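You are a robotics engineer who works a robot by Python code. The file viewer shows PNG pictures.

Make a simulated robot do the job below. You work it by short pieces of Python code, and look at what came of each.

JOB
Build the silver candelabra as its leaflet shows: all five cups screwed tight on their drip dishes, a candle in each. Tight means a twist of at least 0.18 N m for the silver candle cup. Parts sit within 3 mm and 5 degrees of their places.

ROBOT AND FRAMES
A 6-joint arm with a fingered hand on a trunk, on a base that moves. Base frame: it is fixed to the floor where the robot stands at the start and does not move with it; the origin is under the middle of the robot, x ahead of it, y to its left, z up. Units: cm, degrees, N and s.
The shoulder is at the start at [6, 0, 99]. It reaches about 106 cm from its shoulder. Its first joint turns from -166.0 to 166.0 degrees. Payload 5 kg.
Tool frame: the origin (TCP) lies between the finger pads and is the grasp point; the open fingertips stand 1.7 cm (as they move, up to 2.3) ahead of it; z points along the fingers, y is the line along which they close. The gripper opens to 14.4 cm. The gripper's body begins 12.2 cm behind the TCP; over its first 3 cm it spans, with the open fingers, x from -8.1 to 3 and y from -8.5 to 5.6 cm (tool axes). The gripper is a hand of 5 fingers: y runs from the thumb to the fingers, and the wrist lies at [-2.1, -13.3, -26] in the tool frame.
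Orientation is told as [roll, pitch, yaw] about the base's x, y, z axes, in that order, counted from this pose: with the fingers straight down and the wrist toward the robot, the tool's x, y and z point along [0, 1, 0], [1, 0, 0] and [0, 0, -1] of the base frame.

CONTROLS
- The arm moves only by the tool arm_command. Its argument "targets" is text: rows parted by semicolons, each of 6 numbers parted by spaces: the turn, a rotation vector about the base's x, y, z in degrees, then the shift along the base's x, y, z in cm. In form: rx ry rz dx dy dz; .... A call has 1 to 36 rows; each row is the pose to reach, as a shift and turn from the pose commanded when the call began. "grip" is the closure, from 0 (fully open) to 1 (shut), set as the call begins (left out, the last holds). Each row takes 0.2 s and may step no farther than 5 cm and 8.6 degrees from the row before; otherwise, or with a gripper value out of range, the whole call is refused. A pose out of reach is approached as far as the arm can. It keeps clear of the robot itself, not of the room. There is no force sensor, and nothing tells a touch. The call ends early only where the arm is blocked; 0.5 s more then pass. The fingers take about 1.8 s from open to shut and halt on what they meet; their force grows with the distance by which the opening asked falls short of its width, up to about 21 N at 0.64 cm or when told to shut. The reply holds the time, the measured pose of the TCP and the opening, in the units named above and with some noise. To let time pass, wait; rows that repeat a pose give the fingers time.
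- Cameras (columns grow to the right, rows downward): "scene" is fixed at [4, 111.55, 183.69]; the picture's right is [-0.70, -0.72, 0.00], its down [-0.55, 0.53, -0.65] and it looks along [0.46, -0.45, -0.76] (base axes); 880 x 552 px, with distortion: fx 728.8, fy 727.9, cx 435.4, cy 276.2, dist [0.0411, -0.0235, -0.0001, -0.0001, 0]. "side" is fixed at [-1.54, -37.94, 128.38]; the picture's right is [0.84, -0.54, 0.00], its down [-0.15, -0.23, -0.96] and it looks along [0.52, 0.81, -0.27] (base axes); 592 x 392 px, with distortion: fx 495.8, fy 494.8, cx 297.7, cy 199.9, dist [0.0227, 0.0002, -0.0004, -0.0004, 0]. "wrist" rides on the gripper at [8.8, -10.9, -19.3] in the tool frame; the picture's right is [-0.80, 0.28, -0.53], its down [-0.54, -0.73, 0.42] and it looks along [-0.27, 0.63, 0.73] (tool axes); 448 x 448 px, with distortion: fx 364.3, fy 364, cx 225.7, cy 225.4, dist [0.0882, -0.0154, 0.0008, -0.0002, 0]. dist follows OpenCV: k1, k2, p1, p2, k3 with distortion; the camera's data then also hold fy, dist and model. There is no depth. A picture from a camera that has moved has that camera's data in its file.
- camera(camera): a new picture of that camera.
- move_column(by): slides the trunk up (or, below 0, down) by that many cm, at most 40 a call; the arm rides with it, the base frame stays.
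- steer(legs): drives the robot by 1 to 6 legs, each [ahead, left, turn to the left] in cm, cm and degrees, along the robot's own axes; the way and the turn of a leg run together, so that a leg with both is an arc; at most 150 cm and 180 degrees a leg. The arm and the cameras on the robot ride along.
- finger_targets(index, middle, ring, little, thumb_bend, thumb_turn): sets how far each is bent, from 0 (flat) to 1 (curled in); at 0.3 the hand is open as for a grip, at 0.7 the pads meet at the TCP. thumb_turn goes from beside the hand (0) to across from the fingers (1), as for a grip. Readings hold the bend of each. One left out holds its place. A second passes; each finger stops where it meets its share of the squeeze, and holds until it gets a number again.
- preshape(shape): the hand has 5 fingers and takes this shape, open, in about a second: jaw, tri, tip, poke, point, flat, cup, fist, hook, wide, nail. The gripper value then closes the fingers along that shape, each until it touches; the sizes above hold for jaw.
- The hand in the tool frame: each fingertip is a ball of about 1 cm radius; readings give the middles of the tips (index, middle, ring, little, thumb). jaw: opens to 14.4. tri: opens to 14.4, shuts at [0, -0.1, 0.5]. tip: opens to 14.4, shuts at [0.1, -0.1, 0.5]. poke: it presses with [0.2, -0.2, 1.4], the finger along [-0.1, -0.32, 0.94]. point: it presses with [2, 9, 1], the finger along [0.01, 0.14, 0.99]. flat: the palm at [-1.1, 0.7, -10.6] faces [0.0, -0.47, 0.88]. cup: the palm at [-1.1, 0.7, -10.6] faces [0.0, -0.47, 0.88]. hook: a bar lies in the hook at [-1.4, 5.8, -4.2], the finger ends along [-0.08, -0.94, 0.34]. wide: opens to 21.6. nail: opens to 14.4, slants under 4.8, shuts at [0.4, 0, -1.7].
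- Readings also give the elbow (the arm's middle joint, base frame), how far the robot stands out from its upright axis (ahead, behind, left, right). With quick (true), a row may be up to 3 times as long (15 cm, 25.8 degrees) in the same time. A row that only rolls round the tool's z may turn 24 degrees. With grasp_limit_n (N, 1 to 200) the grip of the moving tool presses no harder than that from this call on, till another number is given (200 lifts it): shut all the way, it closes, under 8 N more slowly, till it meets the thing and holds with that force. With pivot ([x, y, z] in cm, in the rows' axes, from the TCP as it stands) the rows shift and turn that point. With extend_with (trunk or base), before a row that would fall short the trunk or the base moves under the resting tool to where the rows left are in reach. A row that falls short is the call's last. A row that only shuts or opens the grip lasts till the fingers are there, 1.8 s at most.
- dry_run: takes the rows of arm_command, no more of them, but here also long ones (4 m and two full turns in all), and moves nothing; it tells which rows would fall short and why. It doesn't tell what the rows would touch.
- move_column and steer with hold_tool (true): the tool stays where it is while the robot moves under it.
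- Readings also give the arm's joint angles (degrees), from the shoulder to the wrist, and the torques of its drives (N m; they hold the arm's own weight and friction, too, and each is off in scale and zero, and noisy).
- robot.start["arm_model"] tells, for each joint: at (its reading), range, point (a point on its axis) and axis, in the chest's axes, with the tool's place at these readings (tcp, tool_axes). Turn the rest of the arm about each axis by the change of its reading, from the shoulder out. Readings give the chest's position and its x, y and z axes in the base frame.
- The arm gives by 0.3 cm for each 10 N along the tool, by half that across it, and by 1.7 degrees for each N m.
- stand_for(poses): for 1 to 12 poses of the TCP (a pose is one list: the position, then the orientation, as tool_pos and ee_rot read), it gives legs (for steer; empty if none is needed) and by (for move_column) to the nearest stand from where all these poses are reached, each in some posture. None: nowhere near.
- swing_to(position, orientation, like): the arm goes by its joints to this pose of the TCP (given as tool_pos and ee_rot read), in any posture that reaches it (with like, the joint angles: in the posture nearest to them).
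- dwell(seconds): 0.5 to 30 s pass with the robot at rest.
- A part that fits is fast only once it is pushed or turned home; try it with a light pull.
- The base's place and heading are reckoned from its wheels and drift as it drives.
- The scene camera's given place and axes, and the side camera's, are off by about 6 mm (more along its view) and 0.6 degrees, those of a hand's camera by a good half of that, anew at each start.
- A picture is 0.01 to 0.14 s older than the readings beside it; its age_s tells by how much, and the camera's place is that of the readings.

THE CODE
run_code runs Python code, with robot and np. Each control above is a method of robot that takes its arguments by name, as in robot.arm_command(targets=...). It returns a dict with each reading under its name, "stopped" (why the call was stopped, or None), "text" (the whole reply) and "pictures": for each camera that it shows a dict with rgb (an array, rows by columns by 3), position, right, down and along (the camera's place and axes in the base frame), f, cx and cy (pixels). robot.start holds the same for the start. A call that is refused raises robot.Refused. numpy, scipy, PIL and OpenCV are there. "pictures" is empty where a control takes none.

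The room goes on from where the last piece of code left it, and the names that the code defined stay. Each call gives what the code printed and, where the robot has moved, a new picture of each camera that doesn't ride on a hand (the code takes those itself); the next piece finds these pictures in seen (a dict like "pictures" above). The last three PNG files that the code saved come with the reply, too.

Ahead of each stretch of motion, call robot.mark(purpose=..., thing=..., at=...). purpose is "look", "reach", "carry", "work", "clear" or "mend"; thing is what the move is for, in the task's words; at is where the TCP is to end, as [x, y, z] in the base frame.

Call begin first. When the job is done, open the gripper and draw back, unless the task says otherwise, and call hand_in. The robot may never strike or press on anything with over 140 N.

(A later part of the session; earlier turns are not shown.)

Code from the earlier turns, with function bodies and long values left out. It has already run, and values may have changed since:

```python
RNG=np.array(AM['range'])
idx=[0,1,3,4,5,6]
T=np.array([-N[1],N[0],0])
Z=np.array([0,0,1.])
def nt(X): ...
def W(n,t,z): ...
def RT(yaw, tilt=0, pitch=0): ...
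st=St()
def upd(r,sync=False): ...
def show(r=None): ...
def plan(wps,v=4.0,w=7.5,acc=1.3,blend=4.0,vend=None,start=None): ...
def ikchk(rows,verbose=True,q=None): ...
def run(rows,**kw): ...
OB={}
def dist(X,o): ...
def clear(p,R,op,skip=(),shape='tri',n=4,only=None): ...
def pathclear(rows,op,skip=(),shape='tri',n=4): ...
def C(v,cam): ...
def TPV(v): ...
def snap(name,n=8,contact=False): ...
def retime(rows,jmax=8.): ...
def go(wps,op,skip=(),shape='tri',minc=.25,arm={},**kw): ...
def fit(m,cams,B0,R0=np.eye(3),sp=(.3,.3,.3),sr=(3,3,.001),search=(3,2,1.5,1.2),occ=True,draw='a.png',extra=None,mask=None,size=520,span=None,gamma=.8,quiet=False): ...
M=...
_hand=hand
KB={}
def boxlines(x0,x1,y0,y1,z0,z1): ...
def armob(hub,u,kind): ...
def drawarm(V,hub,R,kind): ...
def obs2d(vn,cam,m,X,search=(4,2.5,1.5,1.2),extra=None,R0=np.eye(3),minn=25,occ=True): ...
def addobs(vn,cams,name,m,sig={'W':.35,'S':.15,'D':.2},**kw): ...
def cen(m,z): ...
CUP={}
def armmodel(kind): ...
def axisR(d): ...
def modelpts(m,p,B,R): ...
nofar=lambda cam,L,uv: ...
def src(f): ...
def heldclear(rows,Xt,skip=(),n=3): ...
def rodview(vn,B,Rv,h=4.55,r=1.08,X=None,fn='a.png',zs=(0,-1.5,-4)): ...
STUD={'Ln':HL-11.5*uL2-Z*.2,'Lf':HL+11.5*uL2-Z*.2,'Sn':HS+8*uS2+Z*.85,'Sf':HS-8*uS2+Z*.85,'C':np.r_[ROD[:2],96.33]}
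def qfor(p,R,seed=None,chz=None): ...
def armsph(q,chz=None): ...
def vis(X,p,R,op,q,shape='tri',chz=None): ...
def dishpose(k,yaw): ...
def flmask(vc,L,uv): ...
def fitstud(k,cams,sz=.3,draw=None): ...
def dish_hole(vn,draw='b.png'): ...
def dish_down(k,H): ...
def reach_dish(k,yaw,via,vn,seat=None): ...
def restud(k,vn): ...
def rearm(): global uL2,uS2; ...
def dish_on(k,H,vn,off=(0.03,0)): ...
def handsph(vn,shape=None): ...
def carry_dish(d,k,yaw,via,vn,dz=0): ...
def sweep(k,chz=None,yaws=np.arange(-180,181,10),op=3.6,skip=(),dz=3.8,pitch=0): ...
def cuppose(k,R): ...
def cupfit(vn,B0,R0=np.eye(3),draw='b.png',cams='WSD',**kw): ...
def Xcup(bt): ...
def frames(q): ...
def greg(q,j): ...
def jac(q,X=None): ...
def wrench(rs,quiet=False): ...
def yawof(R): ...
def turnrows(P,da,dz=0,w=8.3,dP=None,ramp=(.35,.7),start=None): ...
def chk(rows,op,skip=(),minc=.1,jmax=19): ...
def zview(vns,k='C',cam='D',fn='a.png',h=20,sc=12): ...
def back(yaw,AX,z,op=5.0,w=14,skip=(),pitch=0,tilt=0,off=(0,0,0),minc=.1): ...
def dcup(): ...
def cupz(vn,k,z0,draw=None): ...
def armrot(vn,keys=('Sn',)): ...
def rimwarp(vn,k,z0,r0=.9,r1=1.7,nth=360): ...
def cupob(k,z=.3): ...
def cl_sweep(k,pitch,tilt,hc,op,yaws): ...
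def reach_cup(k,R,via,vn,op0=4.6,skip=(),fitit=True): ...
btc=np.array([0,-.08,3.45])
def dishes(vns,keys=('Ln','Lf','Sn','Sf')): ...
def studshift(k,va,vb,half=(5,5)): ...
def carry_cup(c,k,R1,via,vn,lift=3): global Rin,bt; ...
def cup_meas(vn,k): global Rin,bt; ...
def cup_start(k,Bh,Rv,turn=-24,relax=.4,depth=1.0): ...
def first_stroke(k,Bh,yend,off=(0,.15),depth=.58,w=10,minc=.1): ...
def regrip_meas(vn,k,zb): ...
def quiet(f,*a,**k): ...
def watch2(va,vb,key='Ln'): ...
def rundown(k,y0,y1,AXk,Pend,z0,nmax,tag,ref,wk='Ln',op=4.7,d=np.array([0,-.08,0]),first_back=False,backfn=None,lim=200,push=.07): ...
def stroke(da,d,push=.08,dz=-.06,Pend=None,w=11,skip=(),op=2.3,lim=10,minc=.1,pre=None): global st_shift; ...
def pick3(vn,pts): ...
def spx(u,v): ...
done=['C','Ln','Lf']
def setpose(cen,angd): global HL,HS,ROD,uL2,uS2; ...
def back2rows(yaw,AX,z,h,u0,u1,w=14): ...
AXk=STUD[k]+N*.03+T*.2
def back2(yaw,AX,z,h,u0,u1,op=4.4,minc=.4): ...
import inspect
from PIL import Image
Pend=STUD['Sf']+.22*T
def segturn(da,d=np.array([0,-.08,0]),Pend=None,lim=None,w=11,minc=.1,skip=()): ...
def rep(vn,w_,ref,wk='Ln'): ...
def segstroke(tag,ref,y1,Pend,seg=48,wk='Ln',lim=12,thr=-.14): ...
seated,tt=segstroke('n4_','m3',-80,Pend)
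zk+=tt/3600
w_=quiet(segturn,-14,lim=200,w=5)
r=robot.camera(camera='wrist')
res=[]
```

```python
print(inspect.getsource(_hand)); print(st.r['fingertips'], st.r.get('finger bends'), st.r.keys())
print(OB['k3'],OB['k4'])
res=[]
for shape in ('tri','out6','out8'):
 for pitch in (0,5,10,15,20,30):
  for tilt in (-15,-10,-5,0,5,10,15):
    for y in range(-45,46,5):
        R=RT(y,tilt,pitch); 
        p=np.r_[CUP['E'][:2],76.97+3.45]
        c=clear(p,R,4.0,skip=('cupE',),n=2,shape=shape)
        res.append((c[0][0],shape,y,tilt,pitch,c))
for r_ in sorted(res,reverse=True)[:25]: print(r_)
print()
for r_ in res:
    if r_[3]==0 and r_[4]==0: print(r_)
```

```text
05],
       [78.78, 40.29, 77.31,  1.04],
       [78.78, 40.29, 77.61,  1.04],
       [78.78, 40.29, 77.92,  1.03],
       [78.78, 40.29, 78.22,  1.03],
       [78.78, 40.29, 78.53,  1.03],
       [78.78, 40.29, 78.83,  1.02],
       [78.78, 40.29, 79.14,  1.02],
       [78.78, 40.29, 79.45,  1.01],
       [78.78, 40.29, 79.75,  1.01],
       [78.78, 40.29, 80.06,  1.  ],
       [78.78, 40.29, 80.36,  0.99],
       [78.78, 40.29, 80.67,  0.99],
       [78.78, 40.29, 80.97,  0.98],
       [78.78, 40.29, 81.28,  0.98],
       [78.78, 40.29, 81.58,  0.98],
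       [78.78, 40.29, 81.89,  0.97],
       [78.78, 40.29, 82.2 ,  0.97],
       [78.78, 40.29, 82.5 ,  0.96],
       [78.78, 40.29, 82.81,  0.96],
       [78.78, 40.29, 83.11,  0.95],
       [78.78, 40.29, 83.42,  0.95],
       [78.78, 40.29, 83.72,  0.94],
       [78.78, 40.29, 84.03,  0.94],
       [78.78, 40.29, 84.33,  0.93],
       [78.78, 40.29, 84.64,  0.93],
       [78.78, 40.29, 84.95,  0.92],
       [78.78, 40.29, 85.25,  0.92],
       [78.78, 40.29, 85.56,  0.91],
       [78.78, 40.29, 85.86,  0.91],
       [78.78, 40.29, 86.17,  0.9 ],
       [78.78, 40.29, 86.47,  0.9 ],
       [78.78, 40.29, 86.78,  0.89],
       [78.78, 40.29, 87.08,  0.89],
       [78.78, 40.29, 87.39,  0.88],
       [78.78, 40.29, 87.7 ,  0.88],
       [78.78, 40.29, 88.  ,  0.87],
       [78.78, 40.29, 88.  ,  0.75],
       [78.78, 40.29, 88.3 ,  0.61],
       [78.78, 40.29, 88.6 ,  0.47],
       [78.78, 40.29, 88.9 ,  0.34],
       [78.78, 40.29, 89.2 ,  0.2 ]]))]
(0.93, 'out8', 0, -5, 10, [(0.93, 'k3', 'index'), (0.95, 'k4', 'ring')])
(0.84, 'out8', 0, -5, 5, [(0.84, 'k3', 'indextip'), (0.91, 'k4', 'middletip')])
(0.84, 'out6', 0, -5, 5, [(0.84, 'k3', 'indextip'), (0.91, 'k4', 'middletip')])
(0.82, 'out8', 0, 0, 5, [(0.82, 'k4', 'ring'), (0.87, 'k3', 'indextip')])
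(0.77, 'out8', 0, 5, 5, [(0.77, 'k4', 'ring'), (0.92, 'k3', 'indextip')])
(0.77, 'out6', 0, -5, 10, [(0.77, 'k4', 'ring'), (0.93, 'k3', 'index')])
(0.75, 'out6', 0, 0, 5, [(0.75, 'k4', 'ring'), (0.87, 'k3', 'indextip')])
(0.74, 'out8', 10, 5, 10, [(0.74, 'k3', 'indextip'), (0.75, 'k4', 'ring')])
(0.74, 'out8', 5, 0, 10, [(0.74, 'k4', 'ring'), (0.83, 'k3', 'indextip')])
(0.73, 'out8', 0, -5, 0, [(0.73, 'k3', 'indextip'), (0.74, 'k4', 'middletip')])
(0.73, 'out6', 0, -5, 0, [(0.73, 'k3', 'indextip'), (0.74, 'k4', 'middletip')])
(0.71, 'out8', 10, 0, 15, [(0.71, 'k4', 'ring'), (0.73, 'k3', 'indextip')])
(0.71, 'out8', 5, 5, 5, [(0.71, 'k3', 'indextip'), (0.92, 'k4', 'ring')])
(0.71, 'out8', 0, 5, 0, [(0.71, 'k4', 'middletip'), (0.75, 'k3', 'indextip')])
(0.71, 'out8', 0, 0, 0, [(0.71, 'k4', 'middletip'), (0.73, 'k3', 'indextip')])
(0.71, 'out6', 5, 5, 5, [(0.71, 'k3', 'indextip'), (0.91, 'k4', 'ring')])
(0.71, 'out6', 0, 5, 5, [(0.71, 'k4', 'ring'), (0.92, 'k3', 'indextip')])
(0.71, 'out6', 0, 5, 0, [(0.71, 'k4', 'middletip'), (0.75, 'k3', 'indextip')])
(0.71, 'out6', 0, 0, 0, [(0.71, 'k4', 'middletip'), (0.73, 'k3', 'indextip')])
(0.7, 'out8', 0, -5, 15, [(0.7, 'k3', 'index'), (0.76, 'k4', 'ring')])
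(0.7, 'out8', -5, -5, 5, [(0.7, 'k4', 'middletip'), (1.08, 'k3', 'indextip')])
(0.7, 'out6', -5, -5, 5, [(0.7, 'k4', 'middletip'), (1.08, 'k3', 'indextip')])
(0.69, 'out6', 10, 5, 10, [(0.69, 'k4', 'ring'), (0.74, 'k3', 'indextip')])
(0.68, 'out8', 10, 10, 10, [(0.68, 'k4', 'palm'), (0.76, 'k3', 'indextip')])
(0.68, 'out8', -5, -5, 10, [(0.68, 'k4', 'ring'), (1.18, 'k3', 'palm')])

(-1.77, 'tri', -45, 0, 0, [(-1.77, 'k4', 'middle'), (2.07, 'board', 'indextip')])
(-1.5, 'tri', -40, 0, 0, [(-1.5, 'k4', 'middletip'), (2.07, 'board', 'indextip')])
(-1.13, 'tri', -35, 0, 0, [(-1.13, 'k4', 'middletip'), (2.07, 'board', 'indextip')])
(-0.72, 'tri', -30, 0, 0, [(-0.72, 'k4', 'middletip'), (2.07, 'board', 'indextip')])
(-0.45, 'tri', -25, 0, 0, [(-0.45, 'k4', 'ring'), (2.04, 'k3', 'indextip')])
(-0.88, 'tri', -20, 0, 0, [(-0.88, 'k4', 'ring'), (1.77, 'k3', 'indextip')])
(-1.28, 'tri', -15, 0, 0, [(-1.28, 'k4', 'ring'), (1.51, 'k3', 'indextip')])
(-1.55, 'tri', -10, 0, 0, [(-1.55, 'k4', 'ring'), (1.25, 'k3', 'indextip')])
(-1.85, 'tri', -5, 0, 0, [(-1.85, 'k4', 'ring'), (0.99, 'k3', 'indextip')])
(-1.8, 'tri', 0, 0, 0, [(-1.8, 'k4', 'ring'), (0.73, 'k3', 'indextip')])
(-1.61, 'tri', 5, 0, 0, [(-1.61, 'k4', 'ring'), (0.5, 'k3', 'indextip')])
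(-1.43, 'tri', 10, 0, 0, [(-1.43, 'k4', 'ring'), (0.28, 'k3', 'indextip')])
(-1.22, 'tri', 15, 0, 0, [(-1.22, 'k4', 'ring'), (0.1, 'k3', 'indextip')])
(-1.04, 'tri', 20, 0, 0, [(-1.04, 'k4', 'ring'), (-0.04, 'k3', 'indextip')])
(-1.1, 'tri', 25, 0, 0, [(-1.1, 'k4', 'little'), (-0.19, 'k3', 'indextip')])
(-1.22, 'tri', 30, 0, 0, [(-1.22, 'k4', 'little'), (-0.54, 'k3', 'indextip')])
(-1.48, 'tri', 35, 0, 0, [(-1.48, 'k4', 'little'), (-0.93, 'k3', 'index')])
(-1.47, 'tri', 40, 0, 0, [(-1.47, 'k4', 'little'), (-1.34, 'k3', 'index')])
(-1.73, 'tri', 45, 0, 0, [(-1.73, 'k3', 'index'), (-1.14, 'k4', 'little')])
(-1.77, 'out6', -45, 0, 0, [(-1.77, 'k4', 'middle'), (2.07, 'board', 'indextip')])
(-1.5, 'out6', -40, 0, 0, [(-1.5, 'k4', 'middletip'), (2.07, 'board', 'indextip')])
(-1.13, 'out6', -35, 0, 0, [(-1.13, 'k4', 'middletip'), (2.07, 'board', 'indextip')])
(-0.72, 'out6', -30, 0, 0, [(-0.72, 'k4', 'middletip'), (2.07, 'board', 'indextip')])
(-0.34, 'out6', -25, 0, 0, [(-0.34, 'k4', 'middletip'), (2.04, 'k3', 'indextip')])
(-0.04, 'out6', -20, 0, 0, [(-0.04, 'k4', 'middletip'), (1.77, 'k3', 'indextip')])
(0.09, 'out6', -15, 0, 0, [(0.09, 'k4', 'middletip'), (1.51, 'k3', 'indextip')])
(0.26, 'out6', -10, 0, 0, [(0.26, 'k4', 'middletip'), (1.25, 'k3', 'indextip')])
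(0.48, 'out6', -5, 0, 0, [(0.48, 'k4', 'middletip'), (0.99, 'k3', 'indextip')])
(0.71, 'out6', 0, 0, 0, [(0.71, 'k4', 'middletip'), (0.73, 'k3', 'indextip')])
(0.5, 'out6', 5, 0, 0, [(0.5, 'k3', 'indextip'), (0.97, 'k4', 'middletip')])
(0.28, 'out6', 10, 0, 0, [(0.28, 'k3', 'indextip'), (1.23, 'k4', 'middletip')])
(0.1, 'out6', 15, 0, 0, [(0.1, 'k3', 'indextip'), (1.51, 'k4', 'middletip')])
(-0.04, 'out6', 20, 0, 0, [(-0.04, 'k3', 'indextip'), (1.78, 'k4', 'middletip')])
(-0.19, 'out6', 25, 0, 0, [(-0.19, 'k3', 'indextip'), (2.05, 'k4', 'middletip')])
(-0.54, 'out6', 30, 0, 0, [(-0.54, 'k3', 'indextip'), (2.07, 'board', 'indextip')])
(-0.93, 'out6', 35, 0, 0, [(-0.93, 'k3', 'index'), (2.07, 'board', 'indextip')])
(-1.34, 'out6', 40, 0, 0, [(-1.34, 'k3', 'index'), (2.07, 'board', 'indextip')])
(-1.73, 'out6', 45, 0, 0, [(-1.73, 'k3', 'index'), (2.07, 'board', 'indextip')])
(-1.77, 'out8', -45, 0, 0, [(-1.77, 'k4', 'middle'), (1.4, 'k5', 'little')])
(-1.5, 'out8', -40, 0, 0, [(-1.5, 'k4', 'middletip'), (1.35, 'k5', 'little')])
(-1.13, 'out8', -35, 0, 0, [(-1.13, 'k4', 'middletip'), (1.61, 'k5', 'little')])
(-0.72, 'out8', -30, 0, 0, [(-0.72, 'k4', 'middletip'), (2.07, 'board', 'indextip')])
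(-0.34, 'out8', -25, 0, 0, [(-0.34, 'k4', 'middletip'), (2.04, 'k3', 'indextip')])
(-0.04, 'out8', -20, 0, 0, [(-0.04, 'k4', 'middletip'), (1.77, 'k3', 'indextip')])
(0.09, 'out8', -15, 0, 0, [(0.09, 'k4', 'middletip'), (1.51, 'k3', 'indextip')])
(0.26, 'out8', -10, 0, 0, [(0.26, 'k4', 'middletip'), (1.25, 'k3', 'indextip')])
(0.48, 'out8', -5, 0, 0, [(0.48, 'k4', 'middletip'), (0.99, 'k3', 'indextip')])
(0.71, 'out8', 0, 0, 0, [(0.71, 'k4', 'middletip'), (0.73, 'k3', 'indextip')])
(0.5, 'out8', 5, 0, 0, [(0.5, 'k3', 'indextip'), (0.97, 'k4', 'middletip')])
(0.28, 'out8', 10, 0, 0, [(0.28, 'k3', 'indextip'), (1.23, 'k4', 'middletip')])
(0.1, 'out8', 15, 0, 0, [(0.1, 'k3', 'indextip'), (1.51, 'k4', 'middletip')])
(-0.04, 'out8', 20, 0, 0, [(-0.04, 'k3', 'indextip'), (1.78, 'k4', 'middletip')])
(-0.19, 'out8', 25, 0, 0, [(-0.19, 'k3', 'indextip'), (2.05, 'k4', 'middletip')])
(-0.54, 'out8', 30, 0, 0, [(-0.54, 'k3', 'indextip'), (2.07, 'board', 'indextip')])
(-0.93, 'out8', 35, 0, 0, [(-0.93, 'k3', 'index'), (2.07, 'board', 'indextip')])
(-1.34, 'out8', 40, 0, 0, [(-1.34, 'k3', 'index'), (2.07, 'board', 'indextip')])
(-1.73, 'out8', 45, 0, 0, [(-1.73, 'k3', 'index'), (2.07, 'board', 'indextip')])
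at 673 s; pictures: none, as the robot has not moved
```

```python
import linecache
print(st.r['chest position'], st.r['joint angles'])
pE=np.r_[CUP['E'][:2],76.97+3.45]
for chz in (80,85,88,90,92,95.5,100):
    o=[]
    for R in (RT(0),RT(0,-5,0),RT(0,5,0),RT(0,0,-5)):
        q=qfor(pE,R,chz=chz); o.append(None if q is None else np.round(q[idx]).astype(int).tolist())
    print(chz,o)
print()
for chz in (85,90,95.5,100,105):
    s=sweep('Sn',chz=chz,yaws=np.arange(-200,181,20),op=4.4,skip=())
    print('chz',chz)
    for y,v in s.items(): print('  ',y,v[0].astype(int).tolist(),v[1],v[2] if chz==95.5 else '',v[3])
```

```text
[-4.91, 40.09, 95.49] [-31.9, 17.8, 0.0, 85.2, 13.5, 59.1, -67.6]
80 [[2, 30, 69, 3, 56, -45], [0, 28, 71, -2, 52, -41], [4, 31, 67, 7, 60, -48], [1, 34, 61, -4, 65, -44]]
85 [[2, 31, 74, 7, 48, -46], [0, 29, 77, 1, 45, -41], [4, 32, 72, 12, 53, -50], [1, 34, 67, -1, 57, -43]]
88 [[2, 32, 77, 10, 44, -47], [0, 30, 79, 4, 40, -41], [4, 33, 75, 15, 49, -51], [1, 35, 70, 2, 53, -43]]
90 [[2, 33, 78, 12, 42, -47], [0, 31, 81, 5, 38, -42], [4, 34, 76, 17, 46, -52], [1, 36, 72, 3, 50, -44]]
92 [[2, 34, 80, 14, 39, -48], [0, 32, 82, 7, 35, -42], [4, 35, 78, 19, 44, -53], [1, 37, 73, 5, 48, -44]]
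95.5 [[2, 36, 82, 18, 35, -50], [0, 34, 84, 11, 31, -44], [4, 37, 79, 23, 40, -55], [1, 39, 75, 7, 43, -44]]
100 [[2, 39, 83, 23, 30, -54], [0, 38, 85, 16, 25, -46], [4, 41, 81, 28, 35, -59], [1, 42, 77, 11, 38, -46]]

chz 85
   -80 [-64, 20, 68, -90, 145, 59] 23  27.8
   -60 [-65, 11, 79, -78, 122, 60] 19  30.5
   -40 [-65, 3, 89, -69, 103, 55] 18  32.4
   -20 [-62, -3, 96, -59, 85, 44] 18  33.3
   0 [-57, -8, 101, -44, 69, 26] 28  33.2
   20 [-51, -10, 103, -24, 60, -2] 35  31.9
   40 [-44, -9, 102, -4, 61, -37] 0  29.7
   60 [-39, -4, 97, 7, 71, -69] 32  26.9
   80 [-36, 3, 90, 9, 87, -95] 27  23.7
   100 [-35, 10, 80, 4, 104, -119] 24  20.6
   120 [-36, 19, 70, -7, 124, -143] 24  17.7
chz 90
   -100 [-61, 26, 66, -93, 157, 68] 24  24.7
   -80 [-64, 19, 76, -80, 133, 72] 19  27.8
   -60 [-65, 11, 86, -73, 114, 69] 18  30.5
   -40 [-65, 4, 96, -66, 95, 63] 18  32.4
   -20 [-62, -3, 103, -58, 78, 51] 19  33.3
   0 [-57, -8, 108, -44, 62, 32] 30  33.2
   20 [-51, -10, 110, -23, 51, 2] 38  31.9
   40 [-44, -9, 108, 0, 53, -36] 0  29.7
   60 [-39, -4, 104, 12, 64, -70] 34  26.9
   80 [-36, 3, 97, 13, 79, -97] 27  23.7
   100 [-35, 10, 88, 8, 97, -120] 23  20.6
   120 [-36, 18, 78, -2, 115, -142] 22  17.7
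   140 [-39, 25, 67, -18, 135, -167] 25  15.2
chz 95.5
   -120 [-58, 32, 65, -86, 161, 84] 20 (1.3, 'dishSn', 'thumbtip') 21.0
   -100 [-61, 26, 73, -78, 141, 85] 18 (1.3, 'dishSn', 'thumbtip') 24.7
   -80 [-64, 19, 83, -73, 123, 83] 17 (1.31, 'dishSn', 'indextip') 27.8
   -60 [-65, 12, 93, -69, 105, 78] 17 (1.22, 'dishC', 'index') 30.5
   -40 [-65, 5, 102, -64, 88, 71] 18 (-0.29, 'dishC', 'index') 32.4
   -20 [-62, -2, 110, -58, 70, 59] 19 (-0.78, 'cC', 'index') 33.3
   0 [-57, -7, 115, -45, 53, 40] 33 (-1.39, 'cC', 'middle') 33.2
   20 [-51, -9, 116, -22, 42, 6] 43 (-1.09, 'dishC', 'middle') 31.9
   40 [-44, -7, 115, 4, 44, -37] 0 (0.21, 'cC', 'ring') 29.7
   60 [-39, -3, 110, 17, 56, -73] 36 (0.63, 'cC', 'ring') 26.9
   80 [-36, 4, 103, 18, 72, -99] 27 (1.22, 'cC', 'little') 23.7
   100 [-35, 11, 94, 12, 89, -121] 22 (1.3, 'dishSn', 'indextip') 20.6
   120 [-36, 19, 84, 2, 106, -142] 21 (1.31, 'dishSn', 'indextip') 17.7
   140 [-39, 26, 75, -12, 124, -164] 22 (0.88, 'dishC', 'thumbtip') 15.2
chz 100
   -180 [-46, 36, 65, -43, 147, 148] 26  13.8
   -160 [-50, 37, 63, -62, 158, 123] 17  15.1
   -140 [-54, 36, 65, -72, 157, 106] 11  17.5
   -120 [-58, 33, 70, -72, 145, 99] 15  21.0
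   -100 [-61, 27, 78, -70, 131, 94] 16  24.7
   -80 [-64, 21, 88, -68, 115, 90] 16  27.8
   -60 [-65, 14, 97, -66, 99, 84] 17  30.5
   -40 [-65, 6, 106, -63, 82, 77] 18  32.4
   -20 [-62, 0, 114, -58, 64, 66] 19  33.3
   0 [-57, -5, 119, -47, 47, 47] 36  33.2
   20 [-51, -7, 121, -22, 35, 11] 49  31.9
   40 [-44, -5, 119, 9, 36, -38] 0  29.7
   60 [-39, -1, 115, 23, 50, -76] 38  26.9
   80 [-36, 6, 107, 22, 66, -102] 26  23.7
   100 [-35, 13, 98, 16, 83, -123] 21  20.6
   120 [-36, 20, 89, 5, 100, -143] 20  17.7
   140 [-39, 27, 79, -8, 116, -163] 20  15.2
chz 105
   -180 [-46, 37, 70, -35, 135, 155] 21  13.8
   -160 [-50, 39, 68, -50, 143, 134] 16  15.1
   -140 [-54, 38, 69, -59, 142, 119] 10  17.5
   -120 [-58, 34, 75, -63, 134, 109] 12  21.0
   -100 [-61, 29, 82, -64, 122, 102] 14  24.7
   -80 [-64, 23, 92, -64, 107, 97] 15  27.8
   -60 [-65, 16, 101, -64, 92, 91] 16  30.5
   -40 [-65, 9, 110, -63, 75, 84] 17  32.4
   -20 [-62, 3, 118, -60, 58, 74] 18  33.3
   0 [-57, -2, 123, -51, 40, 56] 38  33.2
   20 [-51, -4, 125, -24, 26, 18] 59  31.9
   40 [-44, -2, 124, 16, 28, -42] 0  29.7
   60 [-39, 2, 119, 30, 43, -81] 39  26.9
   80 [-36, 8, 111, 28, 60, -106] 25  23.7
   100 [-35, 15, 102, 20, 77, -125] 20  20.6
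   120 [-36, 22, 93, 9, 93, -143] 18  17.7
   140 [-39, 29, 83, -4, 109, -162] 19  15.2
at 673 s; pictures: none, as the robot has not moved
```

```python
print(RNG[idx].tolist())
pS=STUD['Sn']+Z*(.65+3.45)
for pitch,tilt in ((0,0),(5,0),(8,0),(10,-5),(10,0)):
    print(pitch,tilt,[(y,clear(pS,RT(y,tilt,pitch),2.2,n=1)[0][0]) for y in list(range(80,-61,-10))+[-160,-170,-180,-190,-200]])
print('open',[(y,clear(STUD['Sn']+Z*3.8,RT(y),4.4,n=1)[0][0]) for y in [-40,-45,-50,-55,-160,-170,-175,-180,-185,-190,-200]])
X=STUD['Sn']+Z*np.linspace(1.2,4,8)[:,None]
for chz in (95.5,102):
  for y in (100,80,72,60,-45,-55,-70,-90):
    p=STUD['Sn']+Z*5.4; q=qfor(p,RT(y),chz=chz,seed=[-64,10,0,100,-65,90,80] if y<0 else None)
    print(chz,y,None if q is None else vis(X,p,RT(y),2.2,q,chz=chz))
for chz in (100,102,104,106,108):
    s=sweep('Sn',chz=chz,yaws=np.arange(-230,61,10),op=2.2,skip=()); y=min(s); print(chz,y,s[y],s[20][0],s[-40][0])
```

```text
[[-164.0, 164.0], [-84.0, 118.0], [2.0, 147.0], [-164.0, 164.0], [-164.0, 164.0], [-172.0, 172.0]]
0 0 [(80, 1.5), (70, 1.23), (60, 0.81), (50, 0.46), (40, 0.44), (30, 0.04), (20, -0.42), (10, -0.88), (0, -0.83), (-10, -0.12), (-20, 0.04), (-30, 0.18), (-40, 0.4), (-50, 0.83), (-60, 1.39), (-160, 1.32), (-170, 0.93), (-180, 0.6), (-190, 0.45), (-200, 0.65)]
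5 0 [(80, 1.35), (70, 1.35), (60, 0.97), (50, 0.78), (40, 0.79), (30, 0.17), (20, -0.22), (10, -0.46), (0, -0.3), (-10, 0.19), (-20, 0.41), (-30, 0.38), (-40, 0.56), (-50, 0.93), (-60, 1.35), (-160, 1.04), (-170, 0.61), (-180, 0.15), (-190, -0.03), (-200, 0.21)]
8 0 [(80, 1.24), (70, 1.24), (60, 1.09), (50, 0.97), (40, 0.83), (30, 0.25), (20, -0.13), (10, -0.25), (0, -0.08), (-10, 0.34), (-20, 0.52), (-30, 0.49), (-40, 0.65), (-50, 1.0), (-60, 1.24), (-160, 0.85), (-170, 0.38), (-180, -0.1), (-190, -0.31), (-200, -0.03)]
10 -5 [(80, 1.16), (70, 1.16), (60, 1.16), (50, 1.16), (40, 0.97), (30, 0.41), (20, 0.04), (10, -0.09), (0, 0.04), (-10, 0.4), (-20, 0.56), (-30, 0.49), (-40, 0.62), (-50, 0.94), (-60, 1.16), (-160, 0.63), (-170, 0.07), (-180, -0.46), (-190, -0.49), (-200, -0.03)]
10 0 [(80, 1.16), (70, 1.16), (60, 1.16), (50, 1.11), (40, 0.86), (30, 0.3), (20, -0.06), (10, -0.17), (0, -0.01), (-10, 0.4), (-20, 0.61), (-30, 0.58), (-40, 0.73), (-50, 1.06), (-60, 1.16), (-160, 0.74), (-170, 0.23), (-180, -0.31), (-190, -0.52), (-200, -0.23)]
open [(-40, -0.29), (-45, 0.03), (-50, 0.41), (-55, 0.81), (-160, 0.79), (-170, 0.25), (-175, 0.05), (-180, -0.09), (-185, -0.16), (-190, -0.18), (-200, -0.05)]
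95.5 100 [0.0, 1.0]
95.5 80 [0.5, 0.88]
95.5 72 [0.62, 0.75]
95.5 60 [0.88, 0.75]
95.5 -45 [0.0, 1.0]
95.5 -55 [0.0, 1.0]
95.5 -70 [0.0, 0.88]
95.5 -90 [0.0, 0.62]
102 100 [0.0, 1.0]
102 80 [0.5, 0.88]
102 72 [0.62, 0.75]
102 60 [0.88, 0.75]
102 -45 [0.0, 1.0]
102 -55 [0.0, 1.0]
102 -70 [0.0, 0.88]
102 -90 [0.0, 0.62]
100 -190 (array([-44.,  34.,  68., -33., 140., 161.]), 13, (0.38, 'cC', 'thumb'), np.float64(13.7)) [-51.  -7. 121. -22.  35.  11.] [-65.   6. 106. -63.  82.  77.]
102 -190 (array([-44.,  35.,  70., -30., 135., 164.]), 12, (0.38, 'cC', 'thumb'), np.float64(13.7)) [-51.  -6. 123. -22.  32.  13.] [-65.   7. 108. -63.  79.  80.]
104 -190 (array([-44.,  35.,  71., -28., 131., 166.]), 11, (0.38, 'cC', 'thumb'), np.float64(13.7)) [-51.  -4. 124. -23.  28.  16.] [-65.   9. 110. -63.  77.  83.]
106 -190 (array([-44.,  36.,  73., -25., 128., 167.]), 11, (0.38, 'cC', 'thumb'), np.float64(13.7)) [-51.  -3. 126. -24.  25.  19.] [-65.  10. 111. -63.  74.  86.]
108 -190 (array([-44.,  37.,  74., -23., 124., 169.]), 10, (0.38, 'cC', 'thumb'), np.float64(13.7)) [-51.  -1. 127. -26.  21.  23.] [-65.  11. 112. -63.  72.  88.]
at 673 s; pictures: none, as the robot has not moved
```

```python
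RE=RT(0); GE=np.array([-.28,-.1,3.45]); pgE=np.r_[CUP['E'][:2],76.97]-RE@GE+T*.15; tt=nt(pgE); print(tt)
wps=[(st.pc+Z*4.5,st.Rc,2.0),(W(77,50,102),RT(35)),(W(80,22,95),RE),(W(tt[0],tt[1],93),RE,2.5),(W(tt[0],tt[1],90.5),RE,1.2)]
rowsE=retime(plan(wps,blend=3)); Q=ikchk(rowsE)
for sh in ('tri','out2.0','out4.0','out5.6'): print(sh,pathclear(rowsE,4.0,(),sh,n=4))
print(min((np.min([dist(armsph(q)[:,:3],o) for o in OB['shelf']],0)-armsph(q)[:,3]).min() for q in Q))
dn=[(W(tt[0],tt[1],z),RE) for z in np.arange(90.5,80.3,-.5)]
for sh in ('out4.0','out5.0','out5.6','out7.0'): print(sh,pathclear([(p-T*.4,R) for p,R in dn],4.0,('cupE',),sh,n=4))
```

```text
[85.48 16.31 80.42]
rows 20 qmin [-32.75  11.92   0.    73.37   4.96  47.49 -67.6 ] qmax [  1.82  30.74   0.    89.77  13.5   63.38 -41.21] maxstep 4.5 err 0.01
tri [(0.33, 'cSf', 'thumbtip', 0), (0.46, 'shelf', 'palm', 16), (1.63, 'k3', 'indextip', 19), (2.09, 'dishSf', 'thumbtip', 0)]
out2.0 [(0.33, 'cSf', 'thumbtip', 0), (0.46, 'shelf', 'palm', 16), (0.49, 'k4', 'ring', 19), (1.63, 'k3', 'indextip', 19)]
out4.0 [(0.33, 'cSf', 'thumbtip', 0), (0.46, 'shelf', 'palm', 16), (1.23, 'k4', 'ring', 19), (1.63, 'k3', 'indextip', 19)]
out5.6 [(0.19, 'shelf', 'little', 6), (0.33, 'cSf', 'thumbtip', 0), (1.63, 'k3', 'indextip', 19), (2.09, 'dishSf', 'thumbtip', 0)]
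6.753858685556509
out4.0 [(-0.09, 'k4', 'ring', 20), (0.77, 'k3', 'indextip', 20), (2.15, 'board', 'indextip', 20), (2.53, 'shelf', 'palm', 0)]
out5.0 [(0.75, 'k4', 'ring', 20), (0.77, 'k3', 'indextip', 20), (2.15, 'board', 'indextip', 20), (2.53, 'shelf', 'palm', 0)]
out5.6 [(0.77, 'k3', 'indextip', 20), (0.8, 'k4', 'middletip', 20), (2.15, 'board', 'indextip', 20), (2.53, 'shelf', 'palm', 0)]
out7.0 [(0.77, 'k3', 'indextip', 20), (0.8, 'k4', 'middletip', 20), (2.15, 'board', 'indextip', 20), (2.53, 'shelf', 'palm', 0)]
at 673 s; pictures: none, as the robot has not moved
```

```python
wps=[(st.pc+Z*3.4,st.Rc,2.0),(W(75,50,99),RT(35)),(W(78.5,22,93.5),RE),(W(tt[0],tt[1],91.8),RE,2.5),(W(tt[0],tt[1],89.8),RE,1.2)]
rowsE=retime(plan(wps,blend=3)); Q=ikchk(rowsE)
ok=True
for sh in ('tri','out2.0','out4.0','out5.6'):
    c=pathclear(rowsE[:-2] if sh=='out2.0' else rowsE,4.0,(),sh,n=4); print(sh,c); ok&=c[0][0]>.3
if ok:
    robot.mark(purpose='clear',thing='silver candle cup',at=[float(x) for x in st.pc+Z*3.4])
    r=robot.finger_targets(index=.59,middle=.59,ring=.44,little=.44,thumb_bend=.58); upd(r); show(); print(r['bend'],r['fingertips'])
```

```text
rows 19 qmin [-32.75   9.33   0.    74.56   6.4   44.55 -67.6 ] qmax [  1.82  30.97   0.    95.54  13.5   61.48 -42.35] maxstep 5.2 err 0.01
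tri [(0.33, 'cSf', 'thumbtip', 0), (1.28, 'k3', 'indextip', 18), (1.66, 'shelf', 'palm', 16), (2.04, 'k4', 'middletip', 18)]
out2.0 [(0.33, 'cSf', 'thumbtip', 0), (1.54, 'k4', 'ring', 16), (1.66, 'shelf', 'palm', 16), (1.83, 'k3', 'indextip', 15)]
out4.0 [(0.33, 'cSf', 'thumbtip', 0), (0.86, 'k4', 'ring', 18), (1.28, 'k3', 'indextip', 18), (1.66, 'shelf', 'palm', 16)]
out5.6 [(0.33, 'cSf', 'thumbtip', 0), (1.28, 'k3', 'indextip', 18), (1.66, 'shelf', 'palm', 16), (2.04, 'k4', 'middletip', 18)]
t 674.4 stopped None ntz [75.38 60.88 96.45] err [-0.03 -0.12  0.03] rot err [0.18 0.37 0.3 ] open 5.11 bend [0.59, 0.59, 0.93, 0.94, 0.57, 1.0]
  tips [[0.88, 2.99, 0.58], [-1.55, 3.01, 0.57], [-3.77, -0.71, -7.38], [-5.04, -1.01, -8.33], [-0.01, -3.52, 0.45]]
  q [-32.0, 17.6, 0.0, 85.4, 13.4, 58.8, -67.2] tau [0.56, -26.28, -0.03, -20.14, 1.47, -0.27, 0.3]
[0.59, 0.59, 0.93, 0.94, 0.57, 1.0] [[0.88, 2.99, 0.58], [-1.55, 3.01, 0.57], [-3.77, -0.71, -7.38], [-5.04, -1.01, -8.33], [-0.01, -3.52, 0.45]]
at 674 s; pictures: scene, side
```

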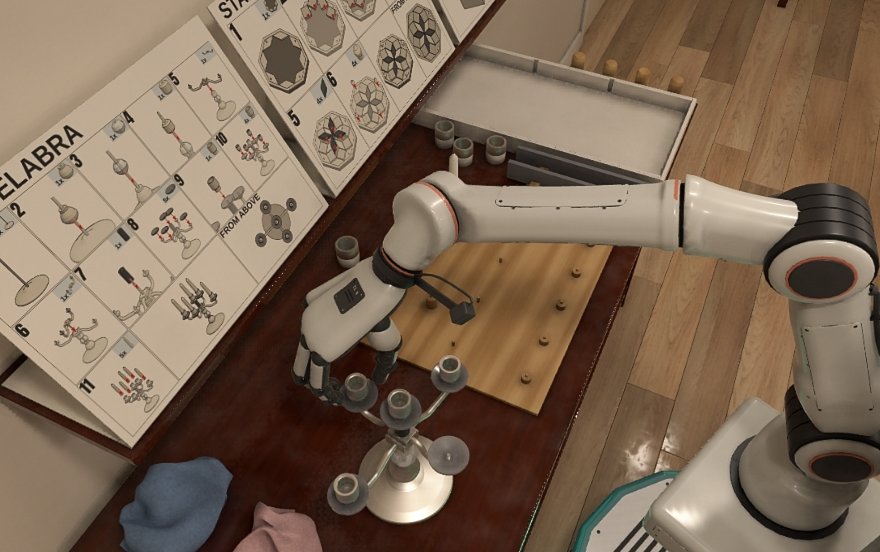

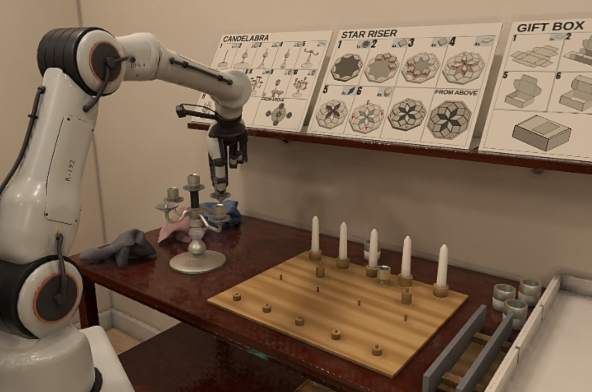

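```python
wps=[(st.pc+Z*3.4,st.Rc,1.6),(W(75,50,99),RT(35)),(W(78.5,22,93.5),RE),(W(tt[0],tt[1],92.3),RE,2.0),(W(tt[0],tt[1],91.0),RE,1.0)]
robot.mark(purpose='reach',thing='silver candle cup',at=[float(x) for x in pgE])
go(wps,4.2,shape='out3.0',blend=3,v=2.8,acc=.8)
snap('o0'); tp,R=TPV('o0')
Bn,Rn=fit(M['cup'],[('o0','W')],np.r_[CUP['E'][:2],76.97],sp=(.3,.3,.001),sr=(.01,.01,.001),draw='b.png',span=1.2); print(R.T@(Bn-tp))
Image.fromarray(C('o0','W')['rgb']).resize((896,896)).save('w.png')
```

```text
rows 25 qmin [-32.62   9.32   0.    73.91   5.86  44.6  -67.2 ] qmax [  1.94  30.59   0.    95.57  13.4   61.73 -42.36] maxstep 4.3 err 0.01
  clear [(0.42, 'cSf', 'thumbtip', 0), (1.01, 'k4', 'ring', 24), (1.08, 'shelf', 'palm', 22), (1.85, 'dishSf', 'thumbtip', 0)]
  OK
t 679.9 stopped None ntz [85.5  16.16 91.09] err [ 0.03 -0.15  0.09] rot err [0.2 0.  0.1] open 5.05 bend [0.59, 0.59, 0.49, 0.64, 0.57, 1.0]
  tips [[0.77, 3.0, 0.63], [-1.55, 3.01, 0.57], [-3.91, 4.99, -0.26], [-5.08, 2.89, -2.15], [-0.01, -3.52, 0.45]]
  q [2.4, 30.8, 0.0, 74.1, 7.3, 49.0, -46.2] tau [0.36, -32.23, -0.08, -20.12, 1.05, -1.07, 0.34]
fit ntz [85.38 15.93 76.97] axis(n,t deg) [-0.  0.] yaw -0.0 sd [0.01 0.01 0.   0.01 0.01 0.  ] bias [0.3] npts [168]
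[-0.26 -0.08 14.08]
at 680 s; pictures: scene, side, b.png, w.png
```

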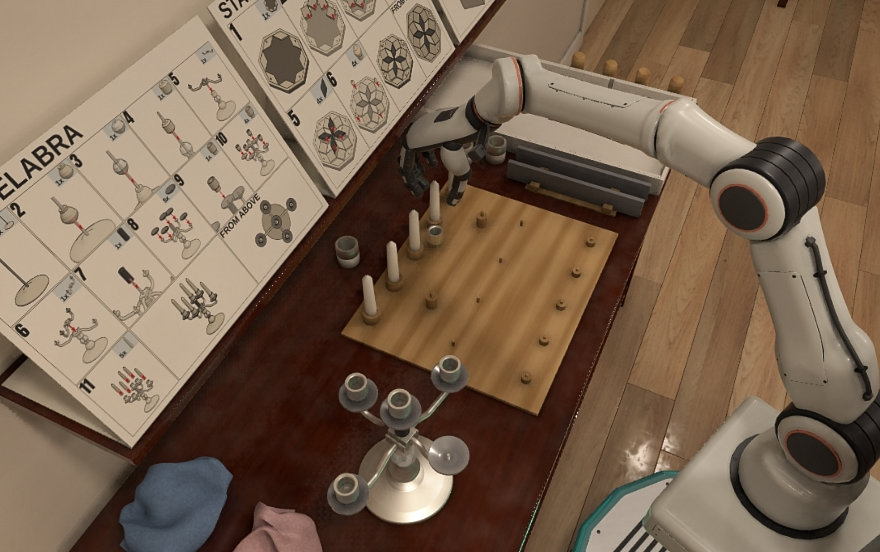

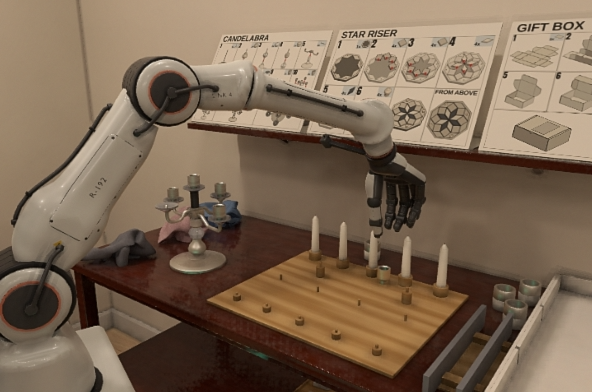

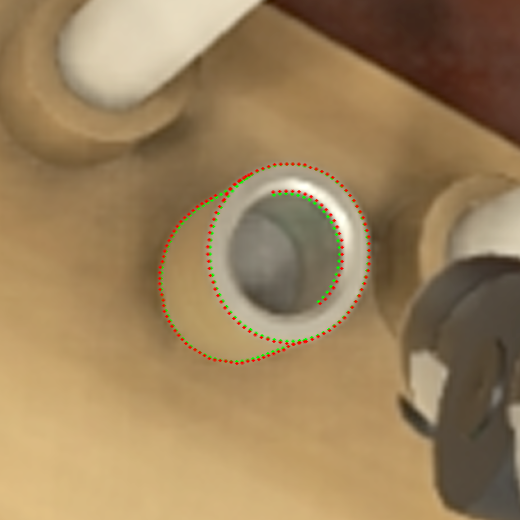

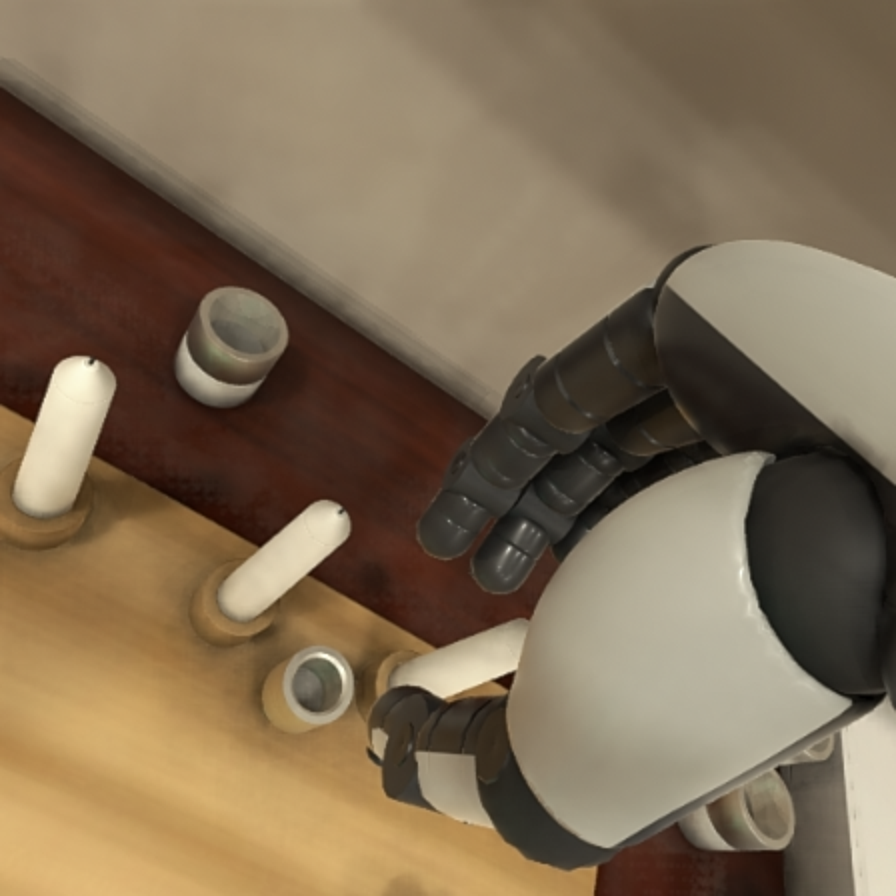

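```python
CUP['E'][:2]=Bn[:2]
p1=st.pc.copy(); p1[2]=89.4
rows=[(st.pc+(p1-st.pc)*u,RE) for u in np.linspace(.1,1,10)]
run(rows,grasp_limit_n=12)
t_=np.array(st.r['fingertips']); print(t_)
if t_[3,1]>5.0 and t_[2,1]>5.2:
    go([(np.r_[pgE[:2],83],RE,2.0),(pgE,RE,.9)],4.2,skip=['cupE'],shape='out5.6',minc=.1,acc=.6,blend=.1)
    snap('o1'); tp,R=TPV('o1')
    Bn,Rn=fit(M['cup'],[('o1','W')],np.r_[CUP['E'][:2],76.97],sp=(.3,.3,.001),sr=(.01,.01,.001),draw='b.png',span=1.8); print(R.T@(Bn-tp))
```

```text
t 682.2 stopped None ntz [85.53 16.14 89.48] err [ 0.05 -0.17  0.08] rot err [0.1 0.  0.1] open 5.05 bend [0.59, 0.59, 0.44, 0.54, 0.56, 1.0]
  tips [[0.77, 3.0, 0.63], [-1.55, 3.01, 0.57], [-3.89, 5.69, 0.07], [-5.03, 4.23, -1.77], [-0.01, -3.52, 0.45]]
  q [2.4, 31.3, 0.0, 75.4, 8.6, 46.8, -46.5] tau [0.65, -31.95, 0.0, -20.15, 0.98, -0.91, 0.28]
[[ 0.77  3.    0.63]
 [-1.55  3.01  0.57]
 [-3.89  5.69  0.07]
 [-5.03  4.23 -1.77]
 [-0.01 -3.52  0.45]]
at 682 s; pictures: scene, side
```

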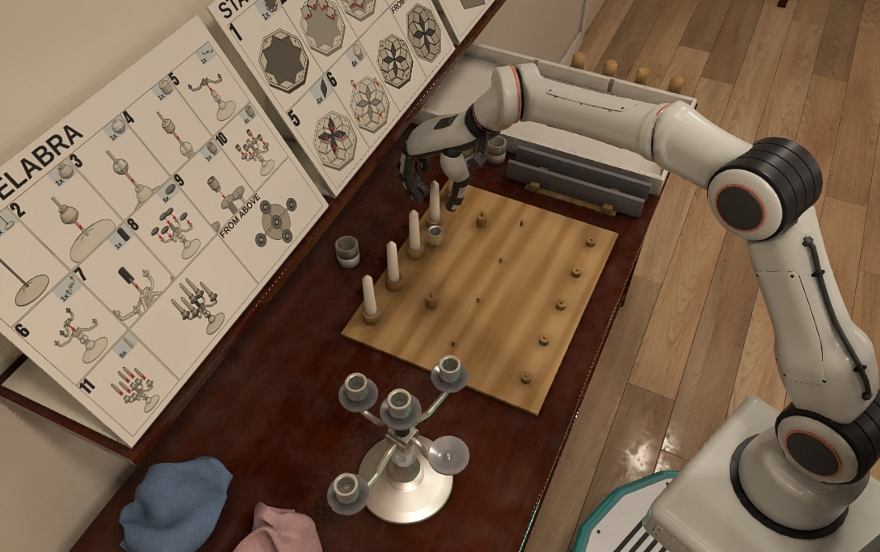

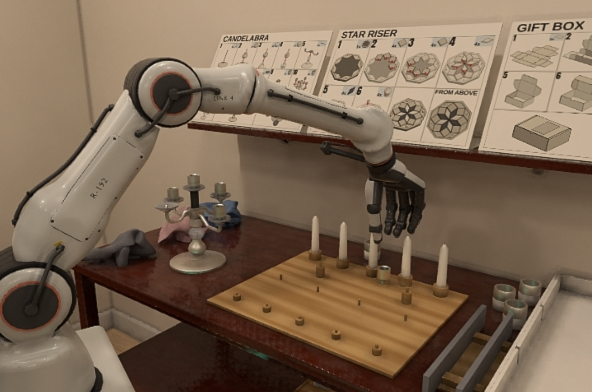

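```python
go([(np.r_[pgE[:2],87.3],RE,.4),(np.r_[pgE[:2],82.5],RE,1.4),(pgE,RE,.8)],4.2,skip=['cupE'],shape='out5.6',minc=.1,acc=.4,blend=.1)
snap('o1'); tp,R=TPV('o1')
Bn,Rn=fit(M['cup'],[('o1','W')],np.r_[CUP['E'][:2],76.97],sp=(.3,.3,.001),sr=(.01,.01,.001),draw='b.png',span=2.2); print(R.T@(Bn-tp))
```

```text
rows 14 qmin [  2.04  31.11   0.    75.4    8.6   34.95 -49.9 ] qmax [  2.4   35.54   0.    81.95  17.35  46.8  -45.88] maxstep 1.6 err 0.01
  clear [(0.42, 'k3', 'indextip', 13), (1.14, 'k4', 'middletip', 13), (2.07, 'board', 'middletip', 13), (2.62, 'table', 'middletip', 13)]
  OK
t 685.5 stopped None ntz [85.45 16.05 80.46] err [-0.02 -0.26  0.04] rot err [0.1 0.  0.1] open 5.05 bend [0.59, 0.59, 0.43, 0.45, 0.56, 1.0]
  tips [[0.77, 3.0, 0.63], [-1.55, 3.01, 0.57], [-3.87, 5.75, -0.02], [-5.39, 5.96, -1.88], [-0.01, -3.52, 0.45]]
  q [2.5, 35.7, 0.0, 81.6, 18.0, 35.5, -50.9] tau [0.84, -32.39, -0.05, -19.58, 0.79, -0.78, 0.33]
fit ntz [85.38 15.93 76.97] axis(n,t deg) [-0.  0.] yaw 0.0 sd [0.01 0.01 0.   0.01 0.01 0.  ] bias [0.26] npts [206]
[-0.2  -0.06  3.46]
at 685 s; pictures: scene, side, b.png
```

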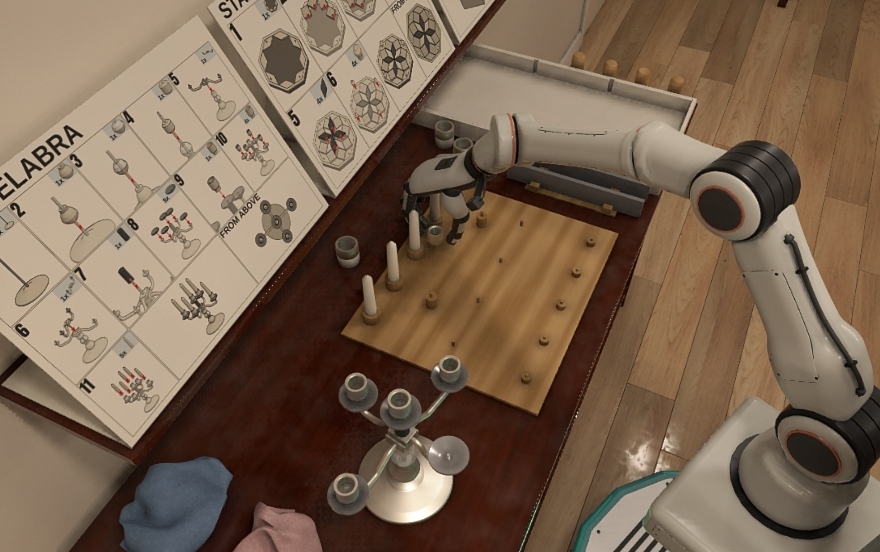

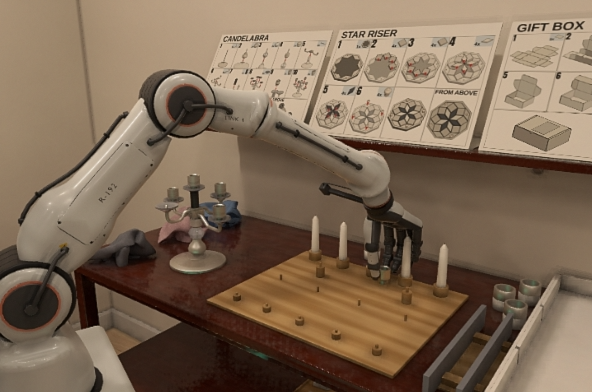

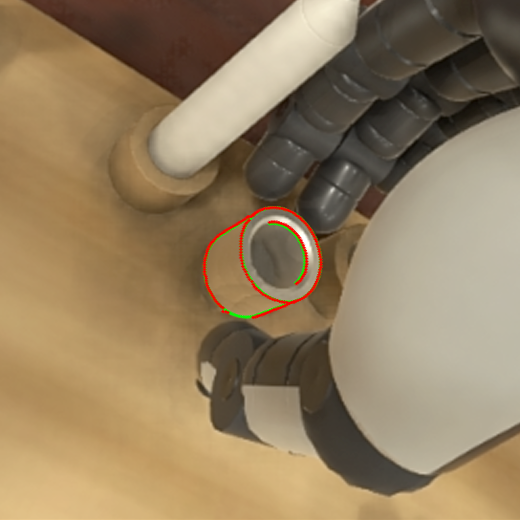

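```python
r=robot.finger_targets(index=.72,middle=.72,thumb_bend=.655); upd(r); show()
snap('o2',contact=True); tp,R=TPV('o2')
Bn2,Rn2=fit(M['cup'],[('o2','W')],Bn+R@np.array([0,.1,0]),sp=(.3,.3,.02),sr=(2,2,.001),draw='b.png',span=2.2,search=(4,3,2,1.2)); print(R.T@(Bn2-tp))
```

```text
t 686.8 stopped None ntz [85.47 16.06 80.49] err [-0.01 -0.25  0.07] rot err [0.1 0.  0.1] open 2.99 bend [0.62, 0.63, 0.44, 0.45, 0.65, 1.0]
  tips [[1.09, 2.32, 0.73], [-1.65, 2.25, 0.55], [-3.91, 5.88, 0.11], [-5.57, 5.7, -1.72], [0.08, -2.09, 0.53]]
  q [2.5, 35.7, 0.0, 81.6, 18.0, 35.4, -50.9] tau [0.61, -32.29, -0.07, -19.13, 0.8, -0.79, 0.3]
fit ntz [85.56 15.78 76.97] axis(n,t deg) [1.89 0.81] yaw -0.0 sd [0.04 0.03 0.02 0.56 0.67 0.  ] bias [0.07] npts [177]
[-0.26  0.11  3.5 ]
at 687 s; pictures: scene, side, b.png
```

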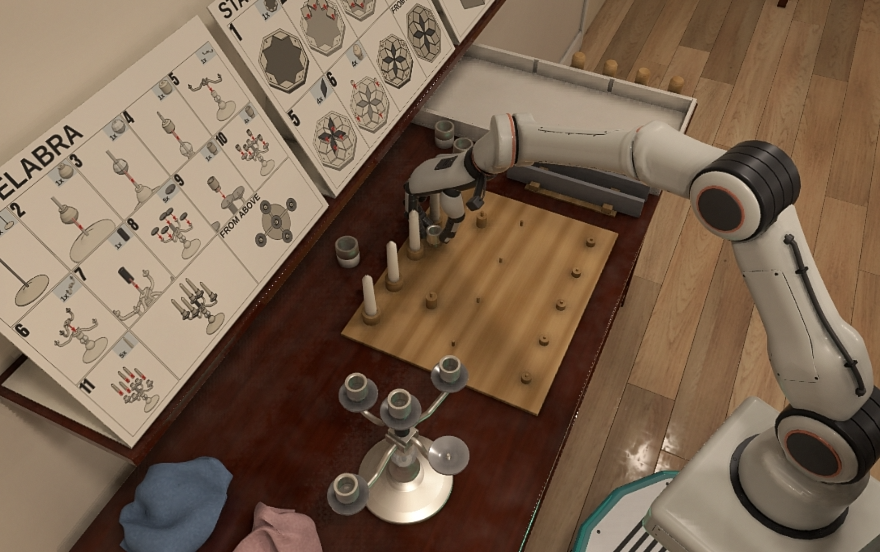

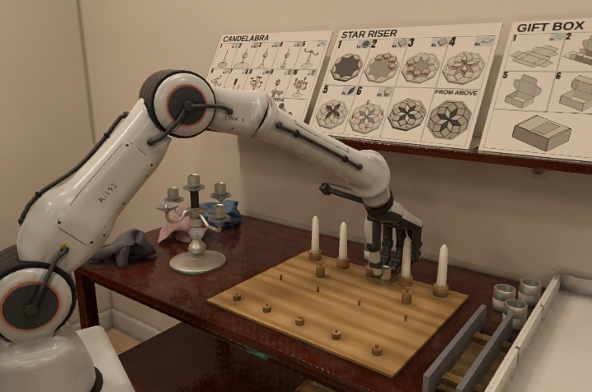

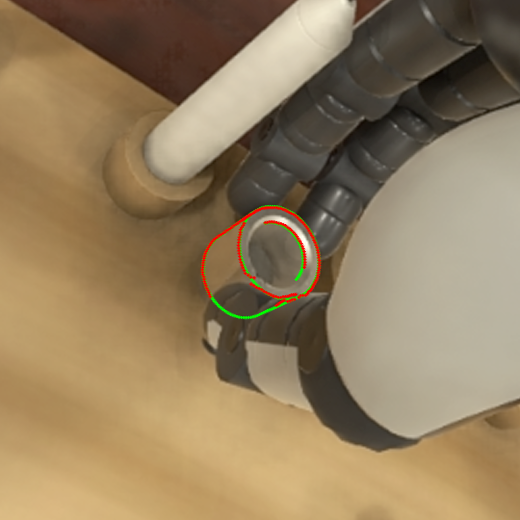

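```python
bt=R.T@(Bn2-tp); OB.pop('cupE',None)
for chz in (95.5,101,106.5):
    print(chz)
    for kk in '135':
        o=[]
        for y in (-30,-15,0,15,30,45):
            q=qfor(np.r_[KB[kk][:2],85.],RT(y),chz=chz); o.append(None if q is None else (int(q[4]),int(q[5])))
        print('  k',kk,o)
    for kk in STUD:
        o=[]
        for y in (-30,0,30,45,60):
            q=qfor(STUD[kk]+Z*10,RT(y),chz=chz); o.append(None if q is None else (int(q[4]),int(q[5])))
        print('  ',kk,o)
```

```text
95.5
  k 1 [(-45, 45), (-29, 36), (-6, 32), (11, 38), (19, 49), (19, 63)]
  k 3 [(-30, 38), (-9, 35), (8, 39), (17, 50), (18, 64), (13, 80)]
  k 5 [(-15, 43), (1, 46), (9, 56), (10, 71), None, None]
   Ln [(-54, 70), (-28, 50), (5, 52), (13, 61), (14, 73)]
   Lf [(-63, 90), (-45, 63), (-15, 50), (0, 53), (8, 62)]
   Sn [(-62, 87), (-44, 62), (-11, 51), (3, 55), (11, 64)]
   Sf [(-57, 81), (-34, 59), (-4, 55), (5, 63), (9, 74)]
   C [(-60, 88), (-39, 64), (-8, 58), (2, 64), (8, 74)]
101
  k 1 [(-48, 39), (-31, 29), (-4, 25), (18, 31), (25, 43), (24, 57)]
  k 3 [(-32, 32), (-7, 27), (14, 32), (22, 44), (22, 58), (17, 74)]
  k 5 [(-13, 35), (4, 39), (14, 49), (15, 64), (6, 91), None]
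   Ln [(-55, 63), (-28, 41), (10, 43), (19, 53), (20, 66)]
   Lf [(-62, 83), (-45, 56), (-13, 42), (3, 45), (13, 54)]
   Sn [(-61, 79), (-44, 54), (-8, 42), (8, 47), (16, 56)]
   Sf [(-56, 74), (-34, 50), (0, 47), (10, 55), (14, 66)]
   C [(-59, 80), (-38, 56), (-5, 49), (7, 55), (12, 66)]
106.5
  k 1 [(-52, 34), (-36, 23), (-1, 18), (25, 25), (32, 38), (29, 52)]
  k 3 [(-36, 26), (-6, 21), (20, 26), (28, 38), (27, 53), (21, 69)]
  k 5 [(-13, 29), (9, 33), (19, 44), (19, 59), (12, 80), None]
   Ln [(-56, 56), (-30, 32), (18, 35), (26, 46), (25, 59)]
   Lf [(-61, 76), (-47, 49), (-11, 33), (9, 37), (19, 47)]
   Sn [(-61, 72), (-46, 46), (-5, 33), (14, 38), (23, 49)]
   Sf [(-57, 67), (-35, 42), (4, 38), (16, 47), (19, 59)]
   C [(-59, 73), (-39, 48), (-1, 40), (12, 47), (18, 58)]
at 687 s; pictures: none, as the robot has not moved
```

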